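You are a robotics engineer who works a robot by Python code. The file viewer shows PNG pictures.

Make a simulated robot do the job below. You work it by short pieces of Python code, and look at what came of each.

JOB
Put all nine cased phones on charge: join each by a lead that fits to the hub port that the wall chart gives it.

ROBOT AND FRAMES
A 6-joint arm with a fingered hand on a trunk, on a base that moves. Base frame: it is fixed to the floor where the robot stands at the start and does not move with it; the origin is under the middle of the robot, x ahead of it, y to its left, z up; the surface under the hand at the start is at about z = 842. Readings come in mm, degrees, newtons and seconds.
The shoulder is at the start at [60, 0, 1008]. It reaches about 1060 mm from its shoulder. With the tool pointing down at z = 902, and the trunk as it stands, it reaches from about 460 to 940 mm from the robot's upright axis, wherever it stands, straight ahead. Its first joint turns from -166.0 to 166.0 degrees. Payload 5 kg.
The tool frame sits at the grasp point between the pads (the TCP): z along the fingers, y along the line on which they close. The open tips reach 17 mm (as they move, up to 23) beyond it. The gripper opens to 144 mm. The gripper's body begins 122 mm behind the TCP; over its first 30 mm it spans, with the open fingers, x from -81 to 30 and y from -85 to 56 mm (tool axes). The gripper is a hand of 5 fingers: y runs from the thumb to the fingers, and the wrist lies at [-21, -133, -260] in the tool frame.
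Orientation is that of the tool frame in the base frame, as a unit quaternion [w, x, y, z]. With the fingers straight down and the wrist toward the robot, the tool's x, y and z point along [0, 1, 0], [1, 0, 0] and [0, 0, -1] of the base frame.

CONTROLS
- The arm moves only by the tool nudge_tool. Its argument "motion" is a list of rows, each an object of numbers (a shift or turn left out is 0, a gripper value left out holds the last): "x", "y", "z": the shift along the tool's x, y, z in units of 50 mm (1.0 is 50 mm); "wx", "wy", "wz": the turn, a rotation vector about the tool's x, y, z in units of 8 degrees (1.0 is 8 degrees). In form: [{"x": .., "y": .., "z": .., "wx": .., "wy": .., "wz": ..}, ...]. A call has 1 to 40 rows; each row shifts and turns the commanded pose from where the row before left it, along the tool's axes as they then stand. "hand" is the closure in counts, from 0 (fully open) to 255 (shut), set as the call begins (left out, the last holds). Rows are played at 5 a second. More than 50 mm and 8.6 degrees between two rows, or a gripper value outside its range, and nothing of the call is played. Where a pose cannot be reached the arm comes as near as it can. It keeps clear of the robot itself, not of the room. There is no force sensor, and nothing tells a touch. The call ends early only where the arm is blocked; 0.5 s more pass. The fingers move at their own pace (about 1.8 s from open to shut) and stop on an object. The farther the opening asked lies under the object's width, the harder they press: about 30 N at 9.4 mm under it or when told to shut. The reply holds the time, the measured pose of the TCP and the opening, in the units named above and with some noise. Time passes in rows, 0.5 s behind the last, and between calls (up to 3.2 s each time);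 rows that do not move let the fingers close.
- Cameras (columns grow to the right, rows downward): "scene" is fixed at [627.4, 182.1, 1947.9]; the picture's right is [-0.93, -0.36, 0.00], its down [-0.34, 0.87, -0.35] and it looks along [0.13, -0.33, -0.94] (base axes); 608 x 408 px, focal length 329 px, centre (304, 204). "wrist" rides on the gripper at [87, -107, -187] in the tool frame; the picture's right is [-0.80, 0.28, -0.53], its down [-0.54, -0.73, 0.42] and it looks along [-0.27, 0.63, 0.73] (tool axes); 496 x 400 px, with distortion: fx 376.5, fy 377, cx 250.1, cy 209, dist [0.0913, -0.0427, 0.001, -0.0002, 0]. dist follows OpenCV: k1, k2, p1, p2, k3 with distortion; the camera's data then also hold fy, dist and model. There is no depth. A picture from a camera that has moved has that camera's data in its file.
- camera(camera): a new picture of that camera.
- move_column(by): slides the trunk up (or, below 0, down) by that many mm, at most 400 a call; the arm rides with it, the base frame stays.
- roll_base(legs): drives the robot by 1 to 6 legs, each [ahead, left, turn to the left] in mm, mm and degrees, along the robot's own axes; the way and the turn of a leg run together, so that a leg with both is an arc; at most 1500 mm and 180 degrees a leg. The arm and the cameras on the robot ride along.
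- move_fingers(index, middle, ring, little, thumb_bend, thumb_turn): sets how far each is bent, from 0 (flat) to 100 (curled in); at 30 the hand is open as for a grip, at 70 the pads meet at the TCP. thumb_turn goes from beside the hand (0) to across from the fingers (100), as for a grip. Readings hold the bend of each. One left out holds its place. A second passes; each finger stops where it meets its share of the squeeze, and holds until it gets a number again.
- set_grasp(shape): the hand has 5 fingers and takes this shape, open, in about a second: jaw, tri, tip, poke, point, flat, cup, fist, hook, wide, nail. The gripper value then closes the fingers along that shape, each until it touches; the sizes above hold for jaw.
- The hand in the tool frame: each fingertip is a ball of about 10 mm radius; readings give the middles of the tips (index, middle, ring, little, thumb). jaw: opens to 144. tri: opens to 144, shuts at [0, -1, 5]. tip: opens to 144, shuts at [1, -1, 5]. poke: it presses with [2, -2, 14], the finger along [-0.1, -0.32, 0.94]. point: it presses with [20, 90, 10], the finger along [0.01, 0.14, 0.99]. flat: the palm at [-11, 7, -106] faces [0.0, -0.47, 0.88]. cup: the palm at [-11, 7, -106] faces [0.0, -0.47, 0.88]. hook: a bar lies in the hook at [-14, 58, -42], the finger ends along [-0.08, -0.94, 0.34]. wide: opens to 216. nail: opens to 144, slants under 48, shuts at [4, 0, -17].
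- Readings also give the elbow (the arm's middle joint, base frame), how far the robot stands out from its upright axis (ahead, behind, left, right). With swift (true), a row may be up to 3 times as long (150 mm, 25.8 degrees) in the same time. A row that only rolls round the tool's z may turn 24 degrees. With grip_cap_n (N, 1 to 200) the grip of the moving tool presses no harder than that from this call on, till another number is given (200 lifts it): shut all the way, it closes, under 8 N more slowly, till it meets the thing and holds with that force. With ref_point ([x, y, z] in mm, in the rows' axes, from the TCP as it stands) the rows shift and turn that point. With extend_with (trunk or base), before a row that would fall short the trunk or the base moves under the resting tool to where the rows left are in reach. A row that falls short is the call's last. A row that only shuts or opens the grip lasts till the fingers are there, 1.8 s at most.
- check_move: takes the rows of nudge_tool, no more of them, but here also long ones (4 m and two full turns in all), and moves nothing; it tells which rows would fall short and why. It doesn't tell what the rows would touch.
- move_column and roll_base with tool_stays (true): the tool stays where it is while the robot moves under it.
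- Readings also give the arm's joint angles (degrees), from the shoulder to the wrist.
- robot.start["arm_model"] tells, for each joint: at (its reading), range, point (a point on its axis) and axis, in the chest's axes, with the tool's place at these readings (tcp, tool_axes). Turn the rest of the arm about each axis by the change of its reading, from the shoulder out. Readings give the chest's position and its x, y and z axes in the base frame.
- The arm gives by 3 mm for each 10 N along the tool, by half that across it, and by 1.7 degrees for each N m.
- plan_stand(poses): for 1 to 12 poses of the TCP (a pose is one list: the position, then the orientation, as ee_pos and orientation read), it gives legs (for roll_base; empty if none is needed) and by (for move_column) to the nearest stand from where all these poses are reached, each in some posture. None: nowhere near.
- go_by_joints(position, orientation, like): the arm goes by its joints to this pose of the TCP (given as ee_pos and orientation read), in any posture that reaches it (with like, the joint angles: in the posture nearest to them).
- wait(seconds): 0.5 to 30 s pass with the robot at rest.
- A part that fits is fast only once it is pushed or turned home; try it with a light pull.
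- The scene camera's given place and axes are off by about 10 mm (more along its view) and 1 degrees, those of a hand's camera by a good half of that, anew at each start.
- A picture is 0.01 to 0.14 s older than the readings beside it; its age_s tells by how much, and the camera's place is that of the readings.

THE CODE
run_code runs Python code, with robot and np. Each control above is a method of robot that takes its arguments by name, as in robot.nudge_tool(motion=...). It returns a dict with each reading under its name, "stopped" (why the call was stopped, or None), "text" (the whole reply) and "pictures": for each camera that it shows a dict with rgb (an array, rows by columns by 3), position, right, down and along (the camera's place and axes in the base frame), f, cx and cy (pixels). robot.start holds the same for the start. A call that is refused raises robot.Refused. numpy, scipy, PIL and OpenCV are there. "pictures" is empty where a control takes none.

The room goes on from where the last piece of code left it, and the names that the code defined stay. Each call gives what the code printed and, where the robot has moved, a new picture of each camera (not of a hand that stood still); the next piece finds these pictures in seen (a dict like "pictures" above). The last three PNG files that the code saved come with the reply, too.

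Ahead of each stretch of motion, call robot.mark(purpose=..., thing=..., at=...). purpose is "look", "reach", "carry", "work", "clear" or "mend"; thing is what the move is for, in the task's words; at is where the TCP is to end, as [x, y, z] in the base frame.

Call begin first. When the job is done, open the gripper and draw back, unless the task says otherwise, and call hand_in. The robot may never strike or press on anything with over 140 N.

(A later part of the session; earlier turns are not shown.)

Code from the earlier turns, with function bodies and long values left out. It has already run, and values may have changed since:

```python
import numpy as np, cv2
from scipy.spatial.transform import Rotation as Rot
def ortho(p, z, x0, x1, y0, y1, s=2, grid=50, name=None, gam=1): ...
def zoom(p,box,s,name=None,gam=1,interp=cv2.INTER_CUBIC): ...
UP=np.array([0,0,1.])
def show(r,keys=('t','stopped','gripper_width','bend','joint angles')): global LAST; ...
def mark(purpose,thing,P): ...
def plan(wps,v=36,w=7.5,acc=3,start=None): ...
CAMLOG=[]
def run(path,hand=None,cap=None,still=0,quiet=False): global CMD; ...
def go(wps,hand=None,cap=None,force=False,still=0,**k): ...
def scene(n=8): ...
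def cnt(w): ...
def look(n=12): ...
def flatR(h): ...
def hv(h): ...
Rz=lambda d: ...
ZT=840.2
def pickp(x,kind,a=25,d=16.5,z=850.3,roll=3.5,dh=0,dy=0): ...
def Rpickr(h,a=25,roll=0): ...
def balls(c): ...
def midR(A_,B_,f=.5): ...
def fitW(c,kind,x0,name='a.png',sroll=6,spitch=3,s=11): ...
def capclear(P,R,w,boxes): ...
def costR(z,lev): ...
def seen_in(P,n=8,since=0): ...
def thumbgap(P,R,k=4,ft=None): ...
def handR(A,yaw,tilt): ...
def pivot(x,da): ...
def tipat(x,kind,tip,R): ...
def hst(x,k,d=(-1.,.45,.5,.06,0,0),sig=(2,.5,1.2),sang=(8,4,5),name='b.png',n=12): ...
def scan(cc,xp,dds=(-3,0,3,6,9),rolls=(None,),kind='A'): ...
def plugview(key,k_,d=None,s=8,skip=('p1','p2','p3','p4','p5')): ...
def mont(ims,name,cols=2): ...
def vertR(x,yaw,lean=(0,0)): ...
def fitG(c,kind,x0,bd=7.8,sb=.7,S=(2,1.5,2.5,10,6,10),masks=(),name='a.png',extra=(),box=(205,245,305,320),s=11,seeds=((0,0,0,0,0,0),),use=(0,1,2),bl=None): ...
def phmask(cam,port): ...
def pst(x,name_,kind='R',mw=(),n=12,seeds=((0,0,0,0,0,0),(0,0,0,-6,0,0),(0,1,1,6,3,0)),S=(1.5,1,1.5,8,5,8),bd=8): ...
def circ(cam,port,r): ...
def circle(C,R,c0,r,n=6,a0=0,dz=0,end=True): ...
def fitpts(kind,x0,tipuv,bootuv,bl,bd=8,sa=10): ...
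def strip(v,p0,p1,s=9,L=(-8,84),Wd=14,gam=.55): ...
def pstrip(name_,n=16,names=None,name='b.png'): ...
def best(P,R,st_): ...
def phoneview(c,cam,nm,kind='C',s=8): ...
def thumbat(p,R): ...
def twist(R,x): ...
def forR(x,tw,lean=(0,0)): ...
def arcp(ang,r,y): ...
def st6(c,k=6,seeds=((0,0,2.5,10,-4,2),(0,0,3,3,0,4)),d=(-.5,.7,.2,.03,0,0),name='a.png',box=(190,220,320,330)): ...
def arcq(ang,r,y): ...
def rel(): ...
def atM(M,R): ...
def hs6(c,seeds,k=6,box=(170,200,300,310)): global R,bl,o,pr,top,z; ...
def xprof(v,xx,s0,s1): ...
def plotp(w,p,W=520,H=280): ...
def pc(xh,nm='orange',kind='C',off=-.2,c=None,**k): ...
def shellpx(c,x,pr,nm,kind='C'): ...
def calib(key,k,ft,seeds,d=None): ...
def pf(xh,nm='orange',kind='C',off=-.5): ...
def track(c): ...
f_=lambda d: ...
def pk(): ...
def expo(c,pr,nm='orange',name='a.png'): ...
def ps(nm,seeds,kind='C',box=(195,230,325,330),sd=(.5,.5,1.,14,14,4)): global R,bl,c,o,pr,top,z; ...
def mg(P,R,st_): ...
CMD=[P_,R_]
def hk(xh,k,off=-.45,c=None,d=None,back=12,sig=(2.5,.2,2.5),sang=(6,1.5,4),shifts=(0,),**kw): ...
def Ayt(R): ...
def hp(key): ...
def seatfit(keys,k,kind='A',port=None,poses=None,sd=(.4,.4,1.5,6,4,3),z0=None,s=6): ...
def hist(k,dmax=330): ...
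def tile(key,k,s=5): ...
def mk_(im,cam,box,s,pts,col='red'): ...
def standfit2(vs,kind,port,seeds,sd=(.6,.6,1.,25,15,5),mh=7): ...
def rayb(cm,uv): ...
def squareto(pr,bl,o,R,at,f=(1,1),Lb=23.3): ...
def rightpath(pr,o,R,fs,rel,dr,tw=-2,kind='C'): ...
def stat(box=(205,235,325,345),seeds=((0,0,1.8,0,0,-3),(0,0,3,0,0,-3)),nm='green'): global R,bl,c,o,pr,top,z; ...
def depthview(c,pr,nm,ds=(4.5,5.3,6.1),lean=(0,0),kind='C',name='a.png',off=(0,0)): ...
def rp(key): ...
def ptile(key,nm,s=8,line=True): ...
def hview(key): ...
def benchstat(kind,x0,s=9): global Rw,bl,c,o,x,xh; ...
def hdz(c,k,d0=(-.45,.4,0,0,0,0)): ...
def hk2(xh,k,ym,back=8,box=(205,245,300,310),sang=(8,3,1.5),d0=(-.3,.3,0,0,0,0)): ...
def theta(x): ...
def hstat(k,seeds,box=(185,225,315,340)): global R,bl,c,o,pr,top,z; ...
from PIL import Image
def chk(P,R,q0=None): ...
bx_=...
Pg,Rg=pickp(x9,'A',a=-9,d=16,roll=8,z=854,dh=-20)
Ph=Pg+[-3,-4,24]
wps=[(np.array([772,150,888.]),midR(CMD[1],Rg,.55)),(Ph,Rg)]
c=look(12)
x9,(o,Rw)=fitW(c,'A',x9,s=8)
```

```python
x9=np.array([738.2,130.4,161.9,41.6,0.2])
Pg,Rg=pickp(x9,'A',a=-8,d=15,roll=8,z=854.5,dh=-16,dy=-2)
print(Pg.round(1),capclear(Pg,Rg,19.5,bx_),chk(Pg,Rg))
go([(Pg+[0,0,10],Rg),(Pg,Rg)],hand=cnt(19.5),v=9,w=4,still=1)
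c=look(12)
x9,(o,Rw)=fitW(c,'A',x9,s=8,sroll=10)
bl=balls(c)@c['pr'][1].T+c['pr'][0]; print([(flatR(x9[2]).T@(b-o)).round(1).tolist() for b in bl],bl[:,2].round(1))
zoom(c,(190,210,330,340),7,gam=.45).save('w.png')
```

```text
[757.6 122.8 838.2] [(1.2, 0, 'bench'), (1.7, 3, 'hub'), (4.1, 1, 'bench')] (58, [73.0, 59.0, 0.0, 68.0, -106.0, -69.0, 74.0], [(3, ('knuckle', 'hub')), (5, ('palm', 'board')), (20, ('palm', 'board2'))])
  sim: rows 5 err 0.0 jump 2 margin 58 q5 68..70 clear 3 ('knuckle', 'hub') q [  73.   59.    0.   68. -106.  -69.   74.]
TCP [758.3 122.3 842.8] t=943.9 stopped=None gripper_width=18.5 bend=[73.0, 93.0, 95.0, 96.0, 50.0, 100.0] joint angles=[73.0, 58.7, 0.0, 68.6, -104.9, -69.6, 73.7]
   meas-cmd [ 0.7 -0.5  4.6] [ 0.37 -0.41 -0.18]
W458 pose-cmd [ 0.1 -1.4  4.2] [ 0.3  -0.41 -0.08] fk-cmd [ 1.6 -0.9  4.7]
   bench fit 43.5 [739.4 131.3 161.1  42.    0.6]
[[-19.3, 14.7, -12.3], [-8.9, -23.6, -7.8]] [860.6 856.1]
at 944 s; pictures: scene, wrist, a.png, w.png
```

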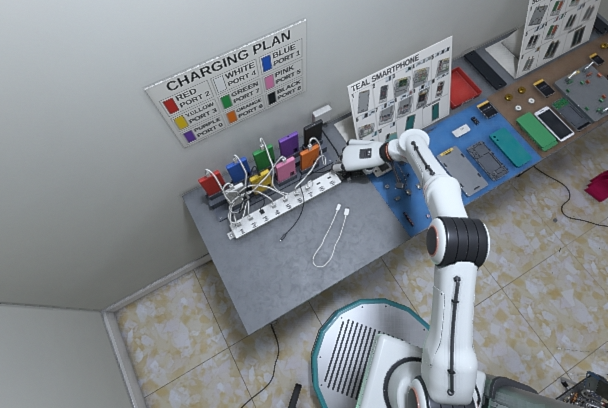

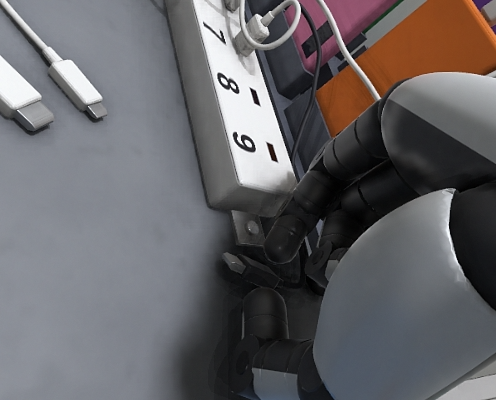

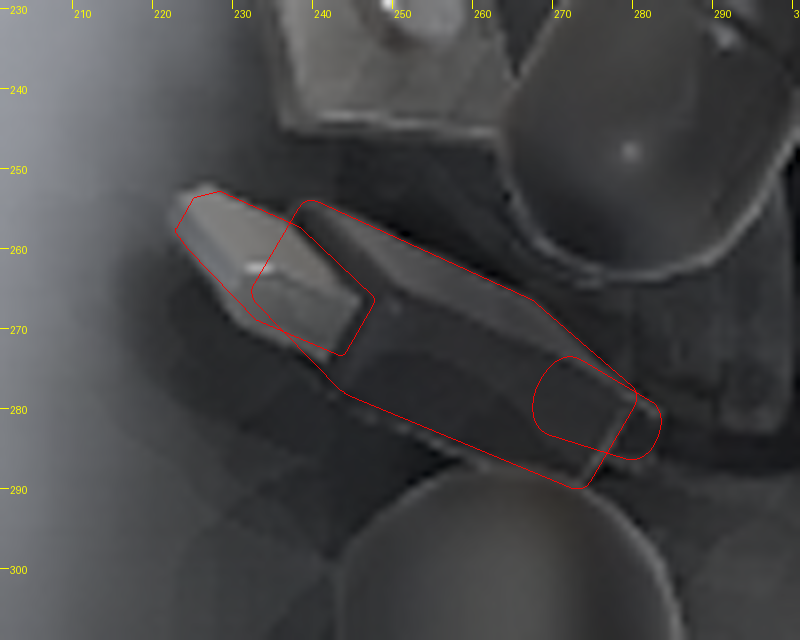

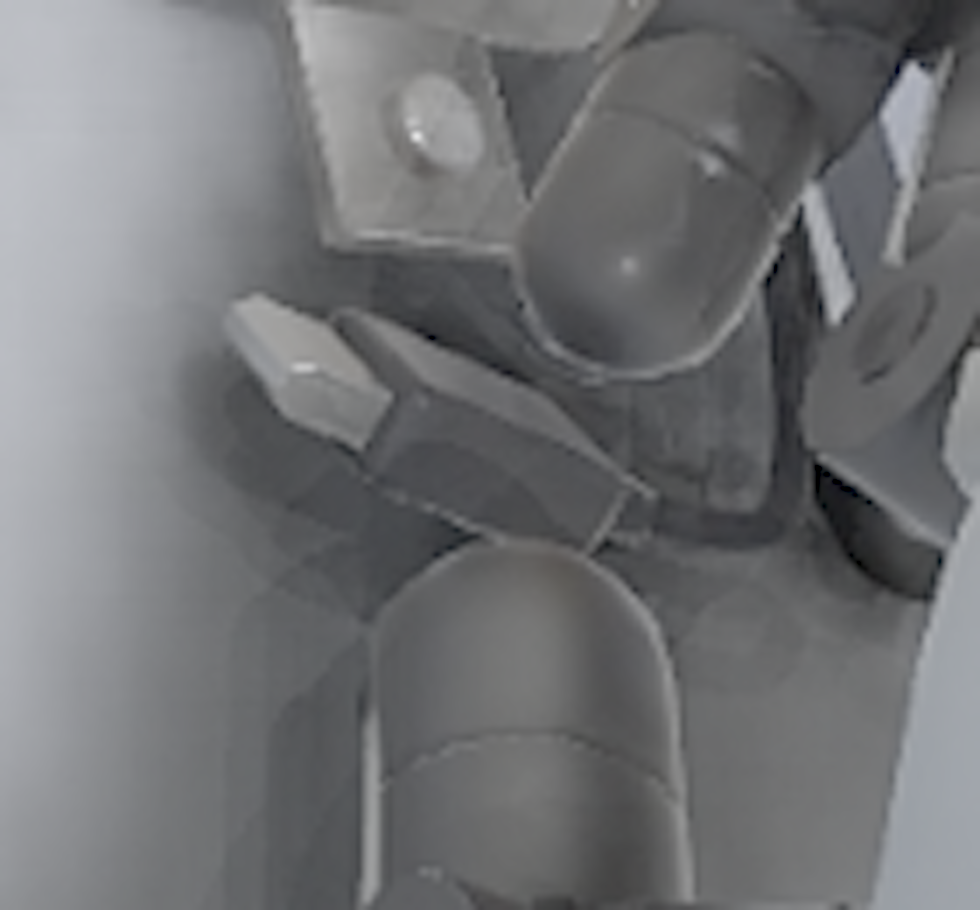

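```python
for i,(p0,r0,p1,r1,_) in enumerate(CAMLOG):
    if p0[2]<845 and i>len(CAMLOG)-260: print(i,p0.round(0),(p1-p0).round(1),np.degrees(Rot.from_matrix(r1@r0.T).as_rotvec()).round(2))
s=scene(); zoom(s,(320,110,420,200),10,gam=.7).save('s.png')
Image.fromarray(np.clip(255*(c['f32']/255)**.5,0,255).astype(np.uint8)).resize((1240,1000),Image.BICUBIC).save('b.png')
print(LAST['fingertips'])
```

```text
276 [626. 427. 841.] [-0.1  1.3  1.8] [-0.01  0.05  0.35]
277 [629. 447. 844.] [ 0.3  1.  -0.1] [0.02 0.27 0.11]
278 [631. 440. 835.] [-0.2  0.5 -1.4] [-0.14  0.38  0.05]
279 [631. 440. 835.] [-0.2  0.5 -1.3] [-0.11  0.27  0.04]
280 [615. 390. 836.] [-0.5  0.7 -0.4] [0.1  0.12 0.08]
281 [615. 390. 836.] [-0.5  0.8 -0.4] [-0.05  0.29  0.08]
282 [629. 369. 841.] [0.6 0.7 0.1] [-0.09  0.26  0.17]
284 [638. 391. 835.] [0.2 0.8 1. ] [-0.25  0.08  0.22]
285 [638. 391. 835.] [ 1.  -0.2  0.6] [-0.03 -0.05  0.1 ]
289 [625. 440. 837.] [0.  1.5 2.1] [-0.19 -0.05  0.09]
290 [625. 440. 833.] [ 1.9 -1.3  2.6] [-0.19 -0.05  0.09]
291 [623. 439. 833.] [0.4 0.3 2.5] [ 0.01 -0.09  0.13]
292 [623. 439. 833.] [ 0.9 -0.8  0.6] [0.07 0.06 0.12]
315 [547. 574. 833.] [-0.6 -0.5  1.4] [-0.16  0.27 -0.2 ]
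316 [547. 574. 832.] [-0.   0.3  0.5] [-0.06  0.39 -0.06]
318 [551. 573. 836.] [-0.8  0.8  0.4] [ 0.05  0.42 -0.07]
319 [551. 574. 833.] [-0.1  0.8  1.5] [-0.19  0.38 -0.19]
320 [549. 573. 832.] [-0.4  0.8  2.9] [-0.41  0.33 -0.15]
321 [549. 573. 832.] [0.  0.5 1. ] [-0.06  0.39 -0.06]
354 [592. 489. 833.] [-2.4  2.3  5.5] [0.36 0.65 0.09]
358 [622. 470. 833.] [-2.3  2.4  1.4] [-0.07  0.11 -0.11]
359 [622. 470. 833.] [-0.2  1.6  1.3] [-0.05  0.12 -0.22]
360 [622. 470. 830.] [-0.5  1.4  3.3] [-0.06 -0.04 -0.24]
401 [634. 474. 833.] [-0.5 -0.6  3. ] [-0.45  0.44 -0.1 ]
402 [634. 474. 833.] [-0.3 -0.6  2.7] [-0.32  0.4  -0.04]
441 [554. 139. 834.] [2.6 0.3 2.2] [-0.04 -0.35  0.36]
442 [554. 139. 833.] [2.1 0.4 3. ] [ 0.09 -0.32  0.11]
461 [524. 467. 835.] [-0.3 -2.4  0.9] [-0.05  0.09 -0.02]
462 [523. 468. 833.] [ 0.9 -3.3  3.4] [-0.3   0.06  0.14]
463 [523. 468. 833.] [ 1.1 -2.3  2.9] [-0.29  0.09  0.07]
505 [645. 299. 834.] [-0.   0.1  1.5] [-0.11  0.2   0.09]
506 [644. 299. 833.] [0.2 0.7 2.5] [-0.11  0.2   0.09]
532 [758. 123. 838.] [ 0.7 -0.5  4.6] [ 0.37 -0.41 -0.18]
[[3.8, 19.6, -16.1], [-11.7, -6.8, -66.9], [-36.1, -10.1, -79.0], [-52.2, -10.6, -87.8], [2.4, -20.7, -17.5]]
at 944 s; pictures: s.png, b.png
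```

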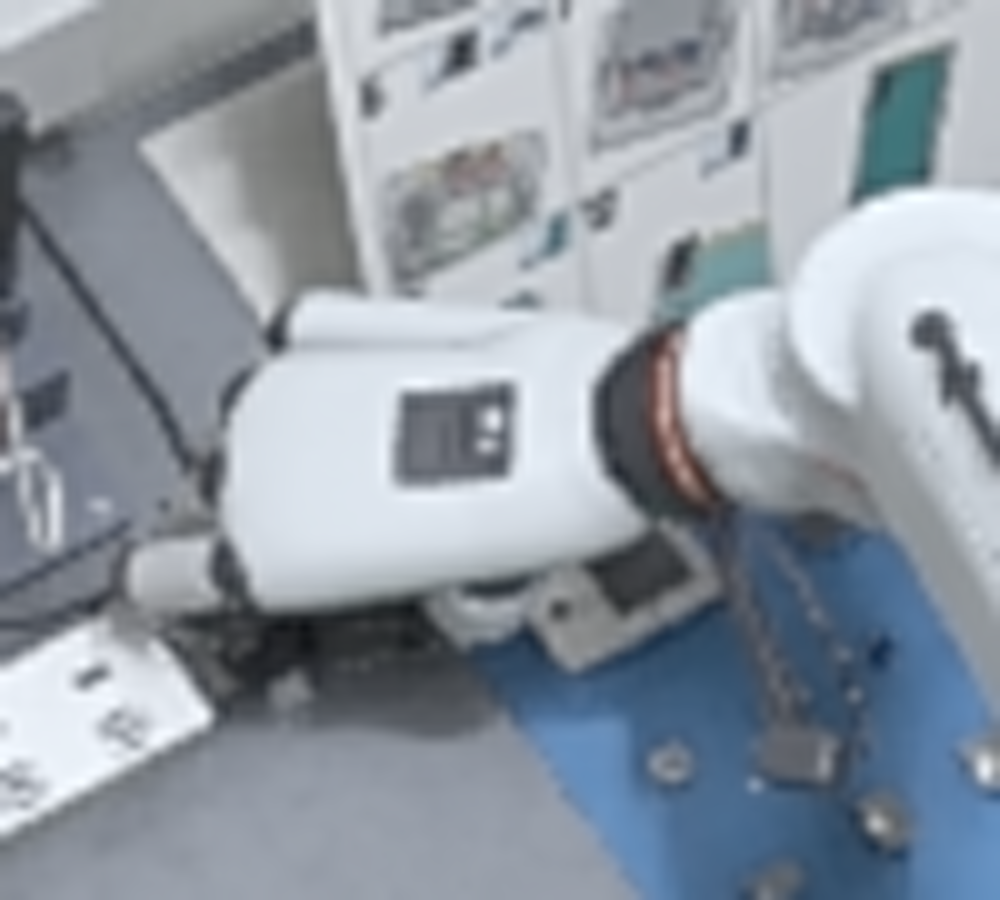

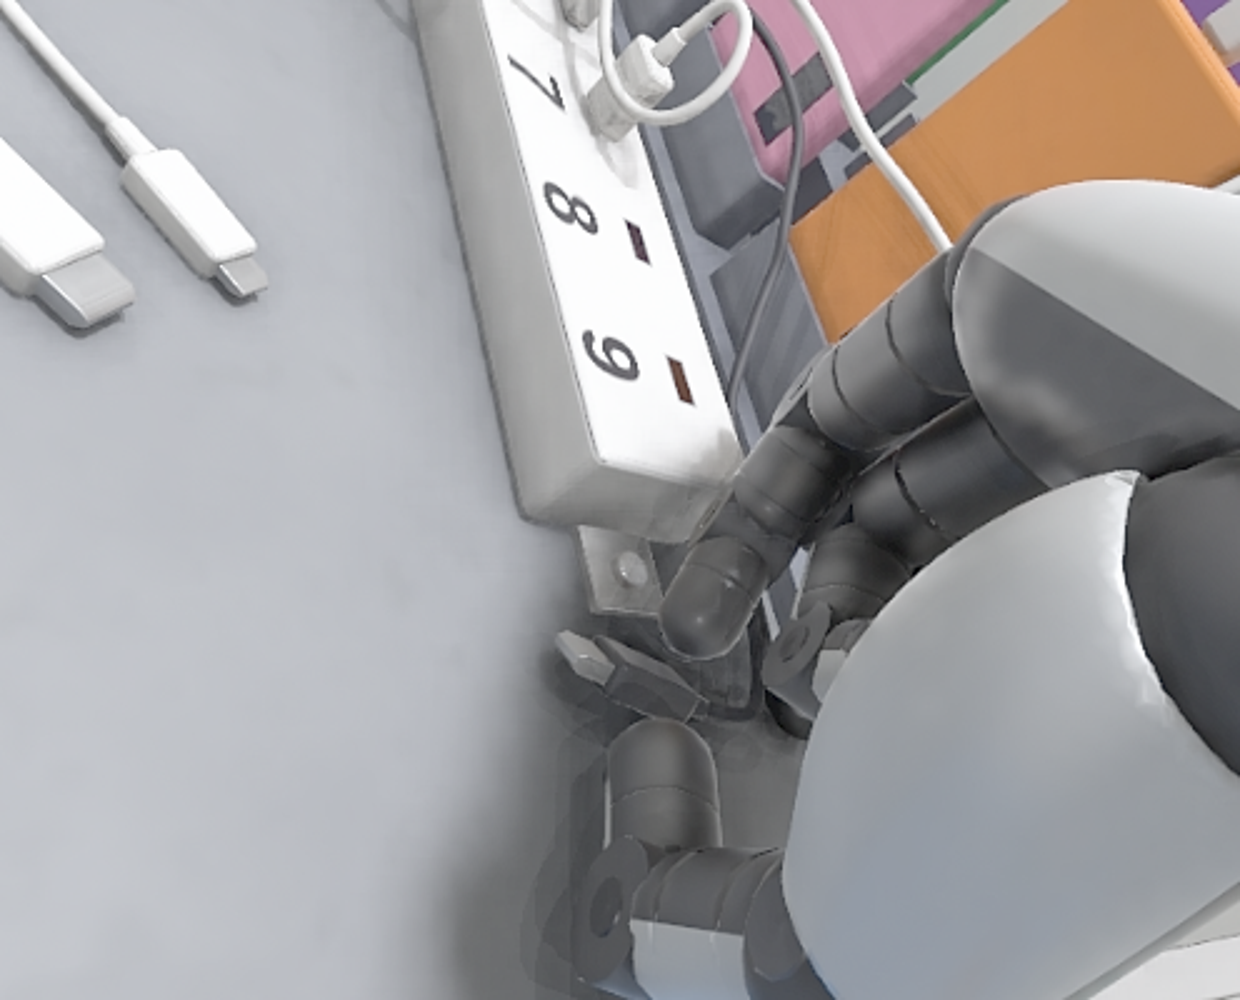

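```python
run([(CMD[0]+[0,0,1],CMD[1])],hand=255,cap=11,still=3)
c=look(12)
zoom(c,(190,210,330,340),7,gam=.45).save('w.png')
for r0 in (45,80):
    x_,(o_,R_)=fitW(c,'A',[740,129,153,r0,0],name='a%d.png'%(r0>50),sroll=14,spitch=6,s=9)
```

```text
TCP [758.5 123.3 842.6] t=945.1 stopped=None gripper_width=8.7 bend=[74.0, 96.0, 98.0, 99.0, 53.0, 100.0] joint angles=[72.8, 58.4, 0.0, 68.8, -105.3, -69.3, 73.9]
   meas-cmd [0.9 0.5 3.4] [-0.02 -0.21  0.21]
W459 pose-cmd [1.  0.5 2.9] [ 0.01 -0.21  0.17] fk-cmd [1.9 0.1 5.1]
   bench fit 28.3 [739.5 132.9 154.8  43.5   1.2]
   bench fit 20.7 [740.  128.8 149.1  86.8   2.6]
at 945 s; pictures: scene, wrist, w.png, a0.png, a1.png
```

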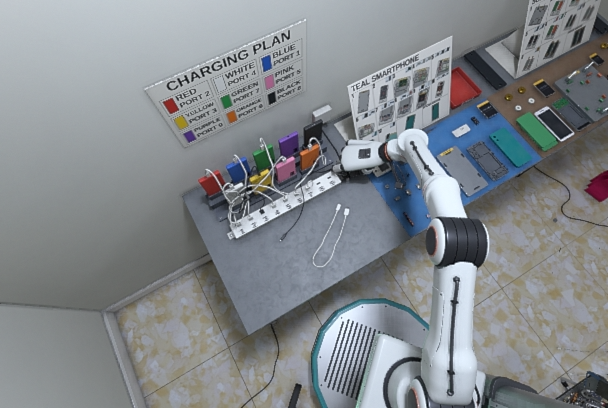

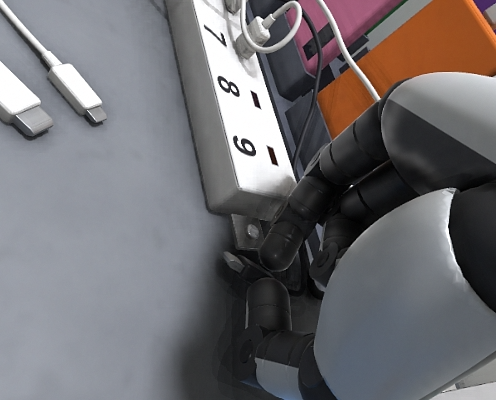

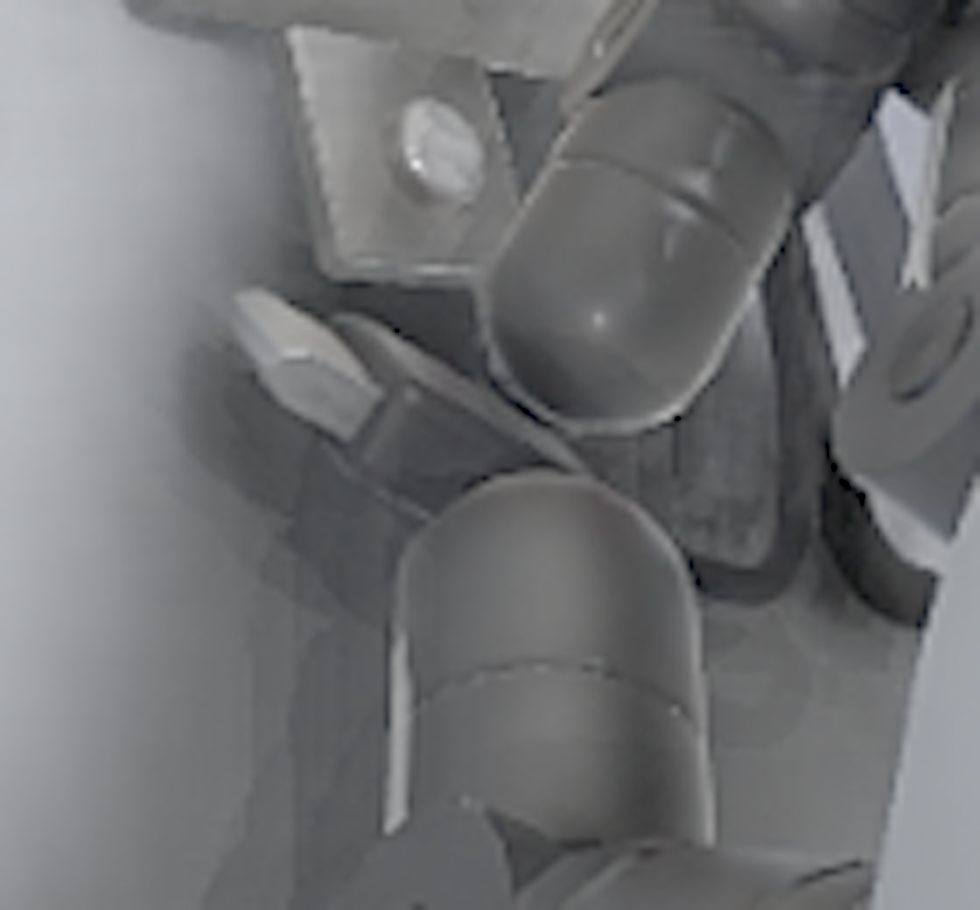

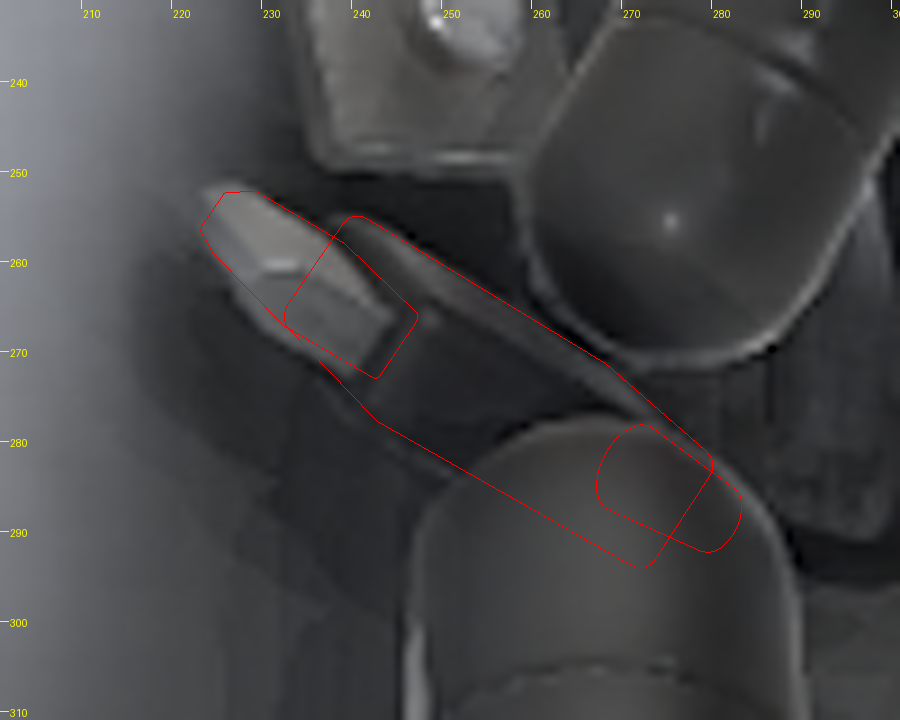

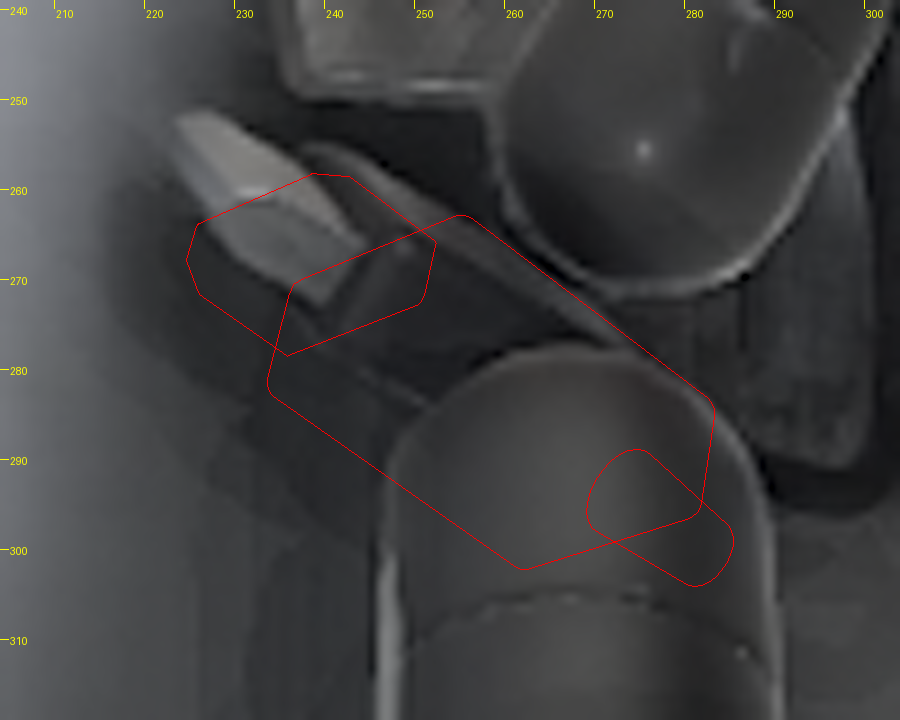

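```python
o0=np.array([739.5,132.9,0]); P0,R0=CMD[0].copy(),CMD[1].copy()
def mv(X,Y,dh,dz):
    Q=Rz(dh); return np.array([X,Y,dz])+Q@(P0-o0),Q@R0
wps=[mv(728,132,-3,6),mv(702,136,-16,7),mv(679,143,-30,2.5)]
for p_,r_ in plan(wps,v=14,w=5): print(p_.round(0),capclear(p_,r_,9,bx_)[:1],chk(p_,r_)[2][:2])
mark('mend','fallen black hub plug to open bench',wps[-1][0])
go(wps,v=14,w=5,still=1)
c=look(12)
x9,(o,Rw)=fitW(c,'A',[679,143,125,44,0],sroll=14,spitch=6,s=9)
s=scene(); ortho(s,ZT+4,600,900,60,500,s=2.4,grid=50,name='s.png',gam=.7)
Image.fromarray(np.clip(255*(c['f32']/255)**.5,0,255).astype(np.uint8)).resize((1240,1000),Image.BICUBIC).save('b.png')
```

```text
[754. 122. 841.] [(5.2, 0, 'bench')] [(7, ('knuckle', 'hub')), (8, ('palm', 'board'))]
[747. 121. 845.] [(8.8, 0, 'bench')] [(10, ('knuckle', 'hub')), (15, ('palm', 'board'))]
[736. 121. 846.] [(9.5, 0, 'bench')] [(11, ('knuckle', 'hub')), (24, ('palm', 'board'))]
[726. 121. 846.] [(9.8, 0, 'bench')] [(11, ('knuckle', 'hub')), (27, ('curl', 'board'))]
[716. 121. 846.] [(9.9, 0, 'bench')] [(12, ('knuckle', 'hub')), (31, ('curl', 'board'))]
[707. 122. 845.] [(9.2, 0, 'bench')] [(11, ('knuckle', 'hub')), (38, ('curl', 'board'))]
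[698. 123. 844.] [(7.6, 0, 'bench')] [(10, ('knuckle', 'hub')), (39, ('knuckle', 'table'))]
[692. 125. 842.] [(6.2, 0, 'bench')] [(10, ('knuckle', 'hub')), (38, ('knuckle', 'table'))]
[690. 125. 842.] [(5.4, 0, 'bench')] [(10, ('knuckle', 'hub')), (37, ('knuckle', 'table'))]
  sim: rows 9 err 0.0 jump 6 margin 44 q5 40..68 clear 7 ('knuckle', 'hub') q [ 73.  41.   0. 103. -85. -40.  54.]
TCP [691.4 126.  845.3] t=947.4 stopped=None gripper_width=3.1 bend=[75.0, 100.0, 100.0, 100.0, 55.0, 100.0] joint angles=[73.4, 40.3, 0.0, 103.2, -85.6, -40.0, 54.9]
   meas-cmd [1.7 0.8 3.6] [ 0.01 -0.13  0.32]
W460 pose-cmd [1.3 0.2 4. ] [ 0.05 -0.07  0.24] fk-cmd [1.8 0.5 5.3]
   bench fit 17.7 [678.9 144.  121.9  26.4   2.5]
at 948 s; pictures: scene, wrist, a.png, s.png, b.png
```

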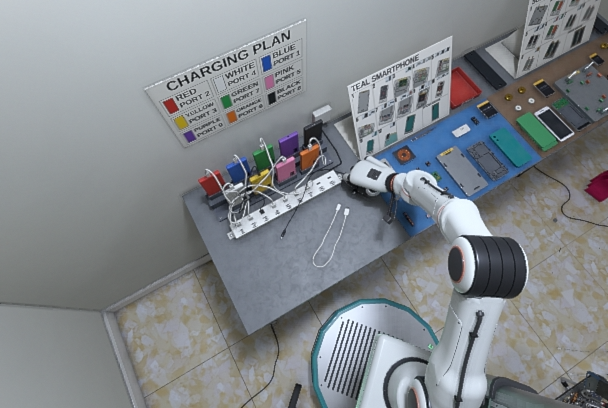

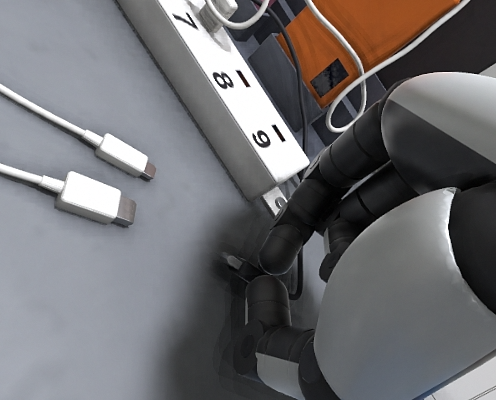

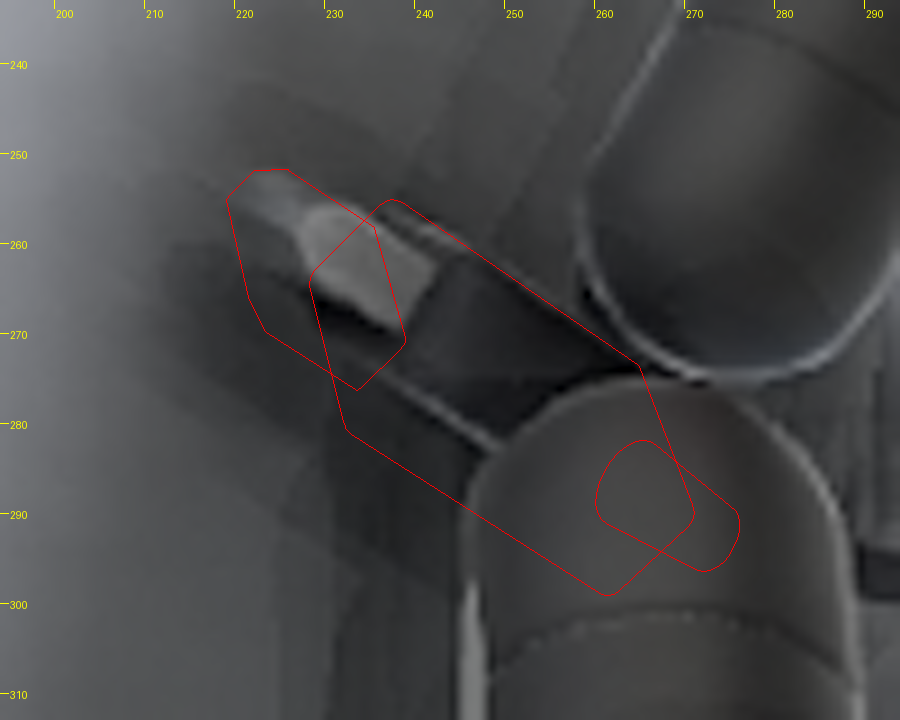

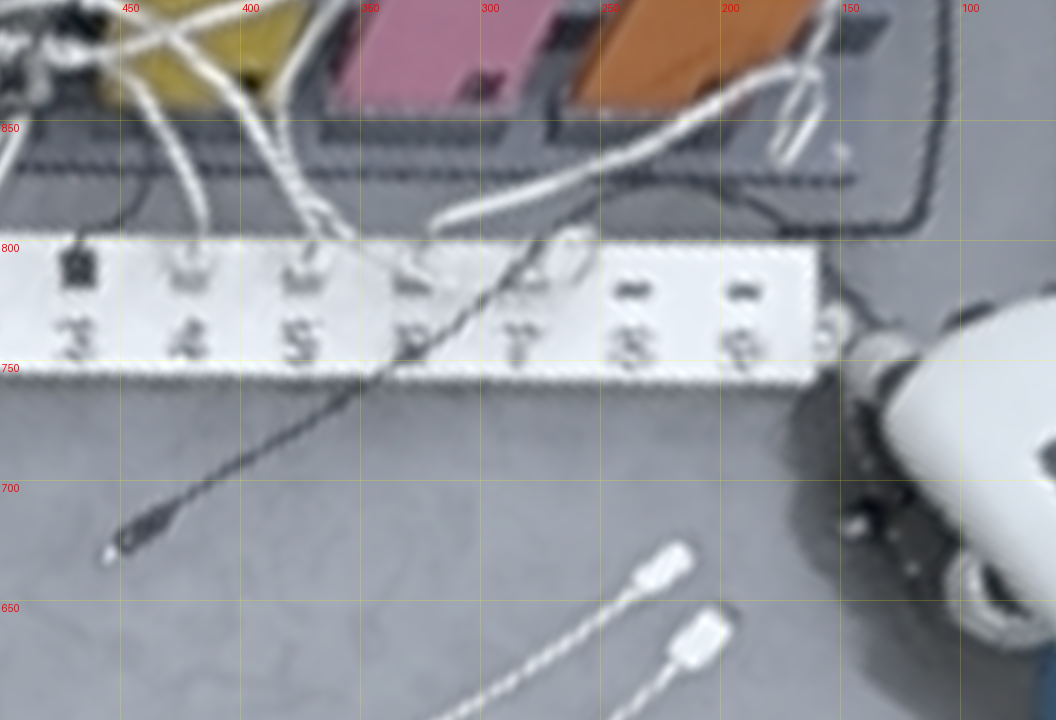

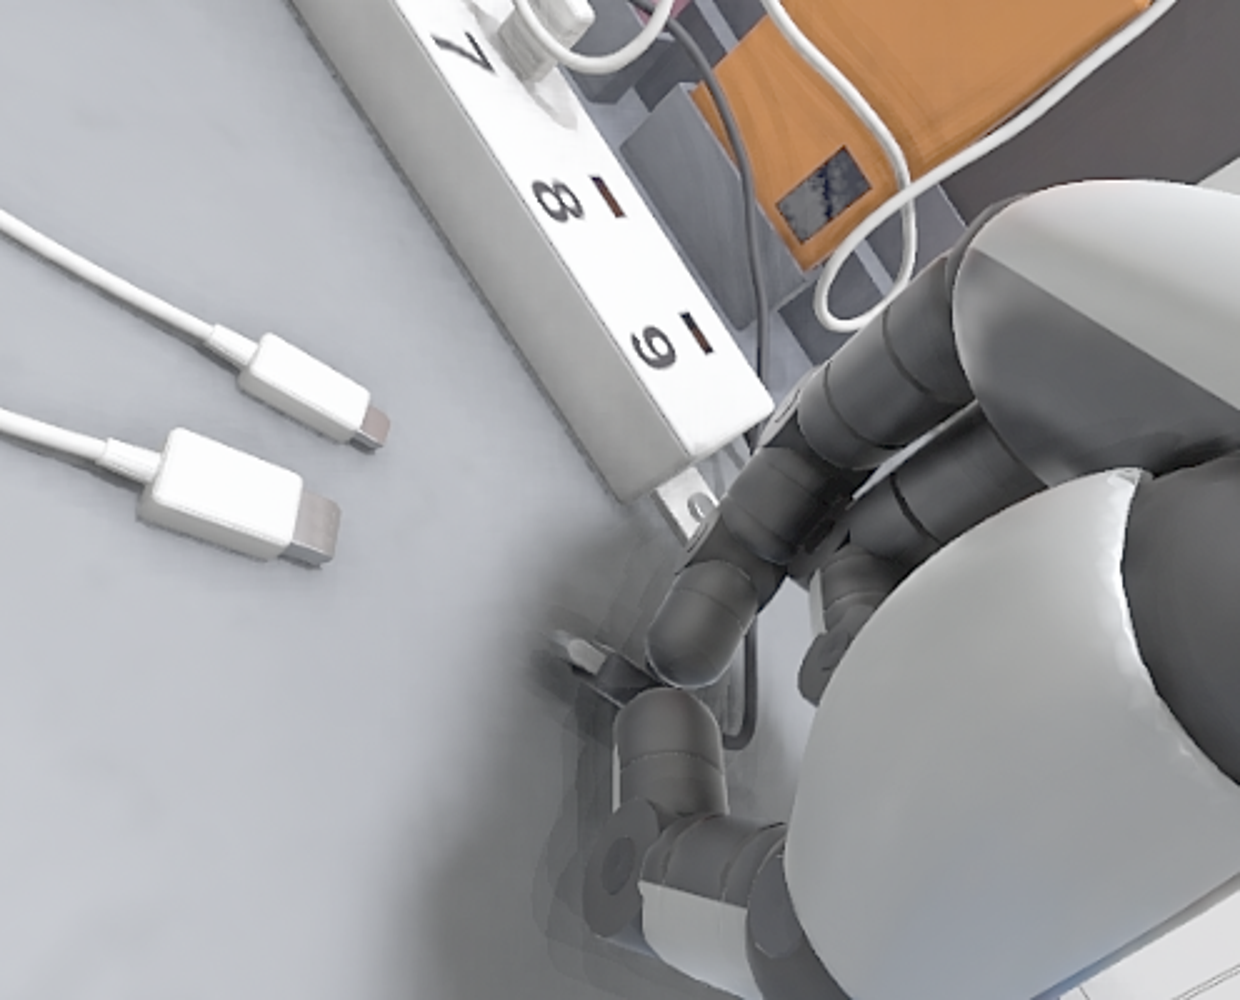

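```python
run([(CMD[0]-UP*2.5,CMD[1])],hand=cnt(23),still=1)
Ph,Rh=pickp([679,143,122],'A',a=22,d=17.5,roll=4,z=864)
print(Ph,chk(Ph,Rh),capclear(Ph,Rh,23,bx_))
go([(CMD[0]+UP*7,midR(CMD[1],Rh,.2)),(Ph,Rh)],v=8,w=7,still=1)
c=look(12)
for r0 in (0,45,90):
    x_,(o_,R_)=fitW(c,'A',[679,143,125,r0,0],name='a%d.png'%r0,sroll=14,spitch=6,s=7)
```

```text
TCP [689.7 125.1 839.4] t=949.0 stopped=None gripper_width=19.0 bend=[72.0, 98.0, 100.0, 100.0, 48.0, 100.0] joint angles=[73.4, 40.9, 0.0, 103.2, -85.2, -39.9, 54.2]
   meas-cmd [ 0.1 -0.1  0.2] [0.06 0.09 0.32]
[687.86 131.43 847.04] (57, [77.0, 60.0, 0.0, 68.0, -107.0, -80.0, 113.0], [(14, ('knuckle', 'hub')), (15, ('palm', 'board')), (28, ('curl', 'board'))]) [(11.8, 0, 'bench'), (14.5, 2, 'bench'), (15.4, 1, 'bench')]
  sim: rows 7 err 0.0 jump 13 margin 45 q5 41..80 clear 10 ('knuckle', 'hub') q [  77.   60.    0.   68. -107.  -80.  113.]
TCP [687.2 131.7 847.4] t=951.1 stopped=None gripper_width=24.6 bend=[72.0, 93.0, 95.0, 96.0, 49.0, 100.0] joint angles=[76.8, 59.6, 0.0, 68.1, -106.9, -80.1, 112.8]
   meas-cmd [-0.7  0.2  0.4] [-0.02  0.36  0.22]
W461 pose-cmd [-1.  -0.1  0.7] [-0.03  0.34  0.18] fk-cmd [-0.7  0.5  2.3]
   bench fit 53.7 [680.3 140.4 125.2  14.5   8.9]
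   bench fit 41.0 [681.  141.4 128.   42.5   0.7]
   bench fit 49.4 [679.8 141.1 126.   87.3   2.2]
at 951 s; pictures: scene, wrist, a0.png, a45.png, a90.png
```

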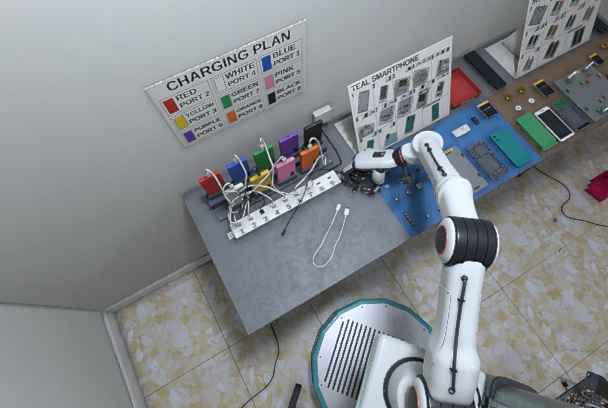

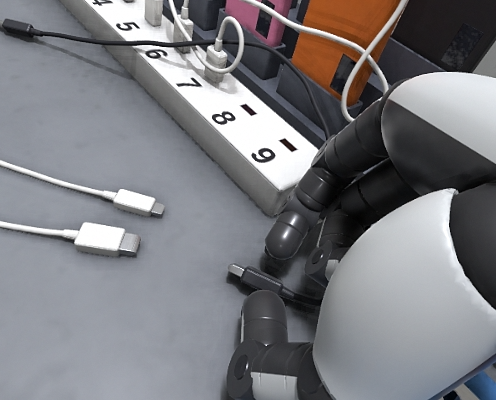

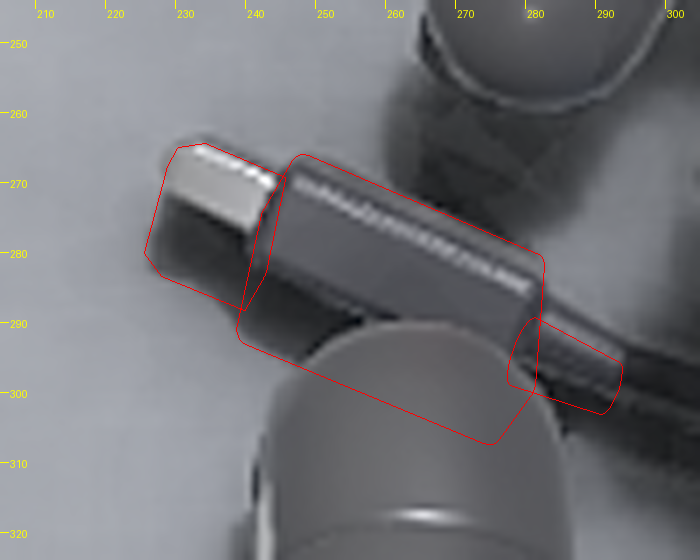

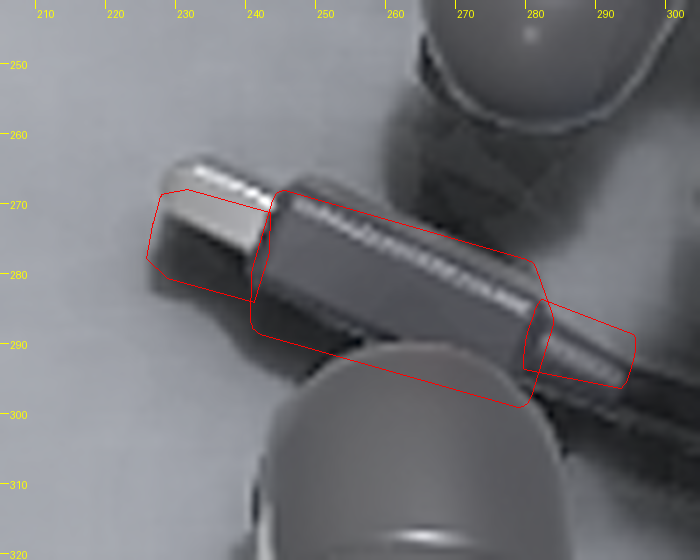

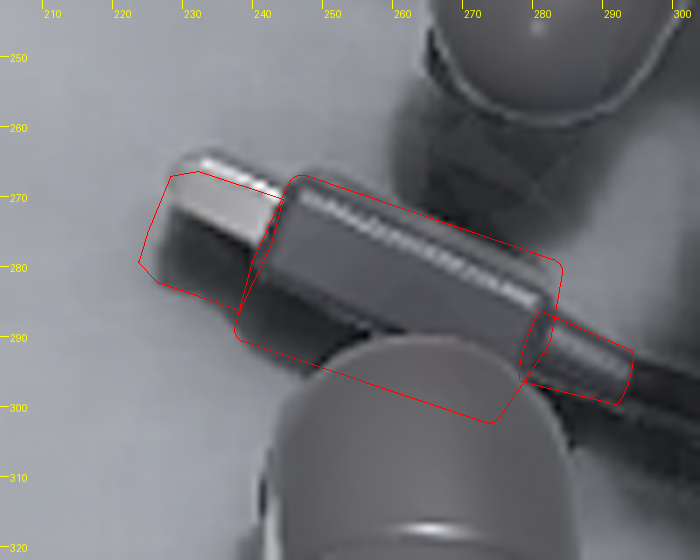

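```python
zoom(c,(210,240,320,330),10,gam=.45).save('w.png')
for r0,h0 in ((55,120),(65,122),(75,122)):
    x_,(o_,R_)=fitW(c,'A',[681,142,h0,r0,0],name='a%d.png'%r0,sroll=6,spitch=6,s=7)
zoom(c,(210,240,320,330),10,gam=.45).save('w.png')
```

```text
bench fit 48.0 [681.9 142.5 119.3  53.2  -0.7]
   bench fit 47.1 [681.3 141.9 119.4  72.5  -3.8]
   bench fit 46.8 [681.  142.1 122.   75.1   2. ]
at 951 s; pictures: a65.png, a75.png, w.png
```

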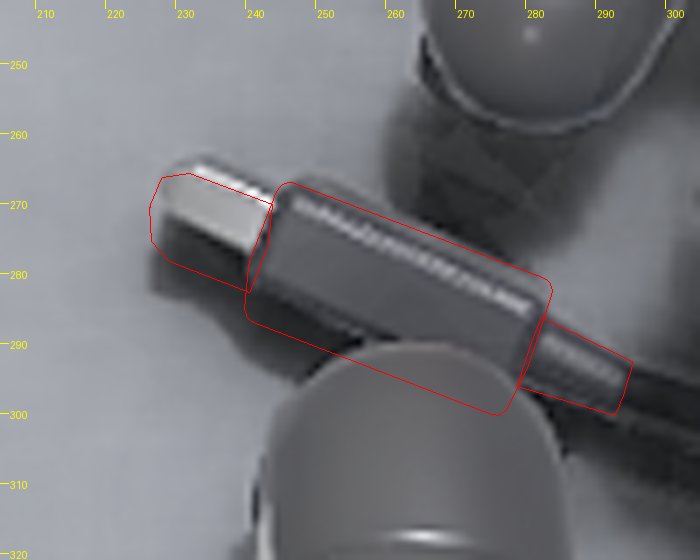

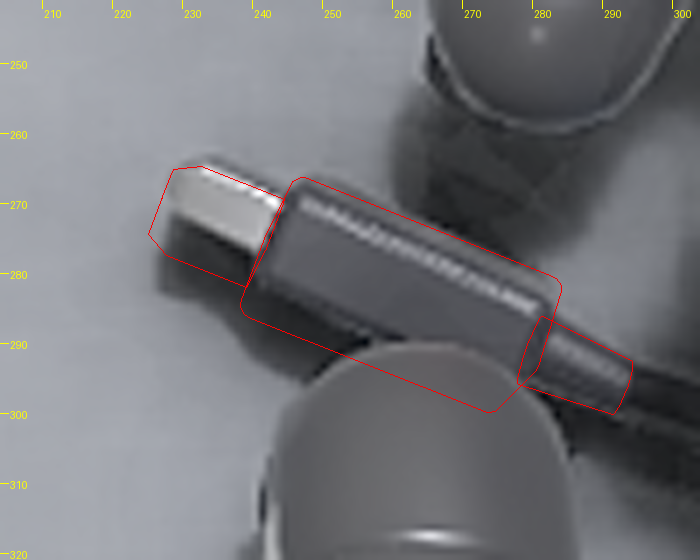

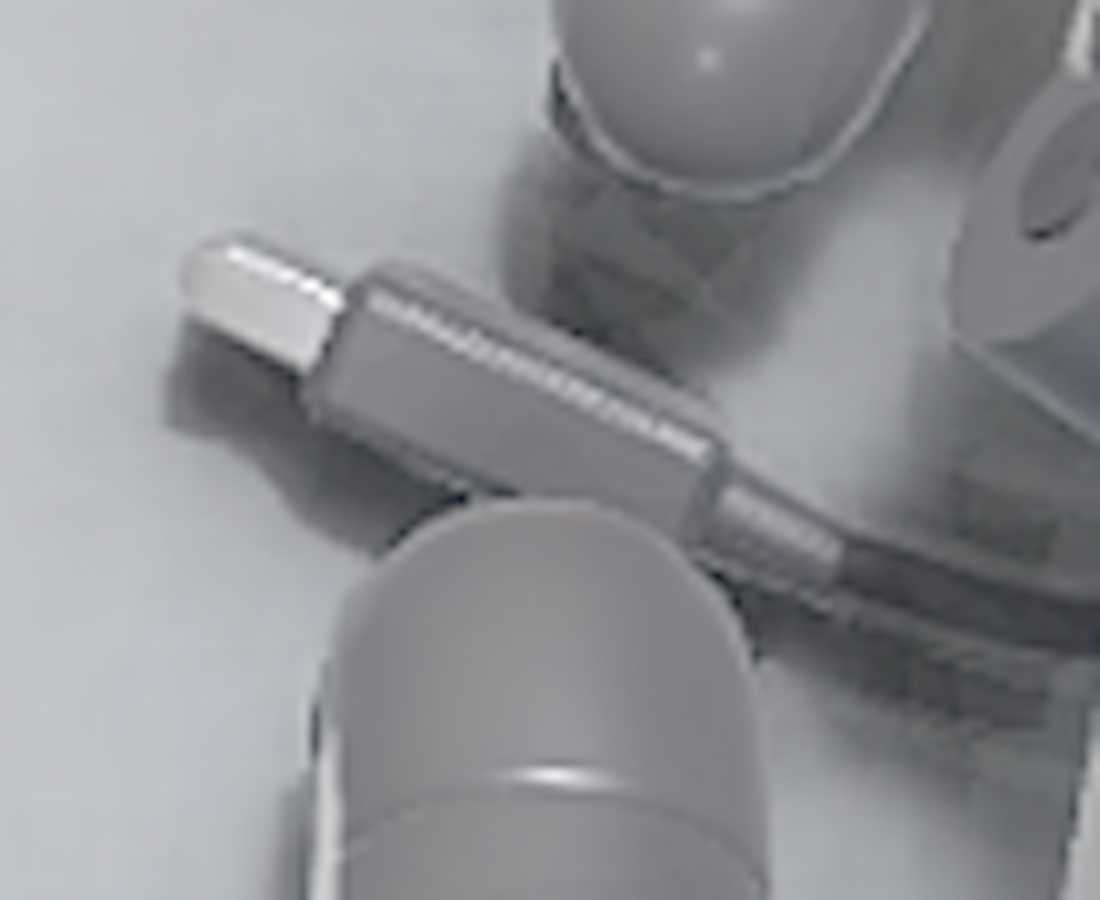

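```python
x9,(o,Rw)=fitW(c,'A',[681.9,142.5,119.3,52,0],name=None,sroll=4,spitch=3)
def sect(c,x,o):
    bl=balls(c)@c['pr'][1].T+c['pr'][0]; lf=np.array([np.sin(np.radians(x[2])),-np.cos(np.radians(x[2])),0])
    ph=np.radians(x[3]); pv=6.7*np.cos(ph)-3.05*np.sin(ph)
    return [[round(float(-(b-o)@hv(x[2])),1),round(float((b-o)@lf-pv),1),round(float(b[2]-ZT),1)] for b in bl],pv,lf
print(sect(c,x9,o))
_,pv,lf=sect(c,x9,o); piv=np.r_[o[:2],ZT]+lf*pv-hv(x9[2])*17.5
Rg=Rpickr(x9[2],27,4); tb=np.array([3.2,-21.2,-17.3])
def thumbto(y,z): return piv+lf*y+UP*z-Rg@tb
for y_,z_ in ((-8.3,28),(-8.3,25),(-14,22),(-20,16)):
    P=thumbto(y_,z_); print(P.round(1),capclear(P,Rg,20,bx_)[:2],chk(P,Rg)[2])
```

```text
bench fit 64.3 [682.9 143.  117.6  53.9   0.4]
([[14.3, 17.9, 25.1], [17.5, -26.4, 24.2]], np.float64(1.4826993088556875), array([0.89, 0.46, 0.  ]))
[702.4 139.1 852.9] [(14.3, 3, 'hub'), (14.5, 2, 'hub')] [(2, ('palm', 'board')), (17, ('knuckle', 'hub')), (19, ('curl', 'board'))]
[702.4 139.1 849.9] [(12.8, 3, 'hub'), (13.7, 2, 'hub')] [(1, ('palm', 'board')), (15, ('knuckle', 'hub')), (19, ('curl', 'board'))]
[697.4 136.5 846.9] [(11.3, 0, 'bench'), (14.0, 2, 'bench')] [(4, ('palm', 'board')), (14, ('knuckle', 'hub')), (22, ('curl', 'board'))]
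[692.1 133.7 840.9] [(5.3, 0, 'bench'), (8.0, 2, 'bench')] [(8, ('palm', 'board')), (12, ('knuckle', 'hub')), (17, ('curl2', 'table'))]
at 951 s; pictures: none, as the robot has not moved
```

```python
mark('mend','roll black hub plug flat',thumbto(-20,16))
go([(thumbto(-19,29),midR(CMD[1],Rg,.6)),(thumbto(-8.3,28),Rg)],hand=cnt(20),v=7,w=4,still=1)
c=look(12); x_,(o,Rw)=fitW(c,'A',x9,sroll=5,spitch=3,s=7); print(sect(c,x_,o))
zoom(c,(200,240,330,350),8,gam=.45).save('w.png')
```

```text
sim: rows 5 err 0.0 jump 3 margin 52 q5 80..82 clear 2 ('palm', 'board') q [  77.   62.    0.   64. -104.  -82.  120.]
TCP [702.5 139.5 853.2] t=952.5 stopped=None gripper_width=19.9 bend=[72.0, 93.0, 95.0, 96.0, 50.0, 100.0] joint angles=[76.5, 62.1, 0.0, 64.0, -104.1, -82.6, 120.1]
   meas-cmd [0.1 0.4 0.3] [-0.11 -0.03  0.39]
W462 pose-cmd [0.1 0.1 1.9] [-0.07  0.05  0.36] fk-cmd [ 1.  -0.   3.2]
   bench fit 22.4 [682.3 143.7 115.7  54.4   2.2]
([[15.7, 33.5, 32.1], [18.6, -6.5, 30.7]], np.float64(1.4204440933425442), array([0.9 , 0.43, 0.  ]))
at 953 s; pictures: scene, wrist, a.png, w.png
```

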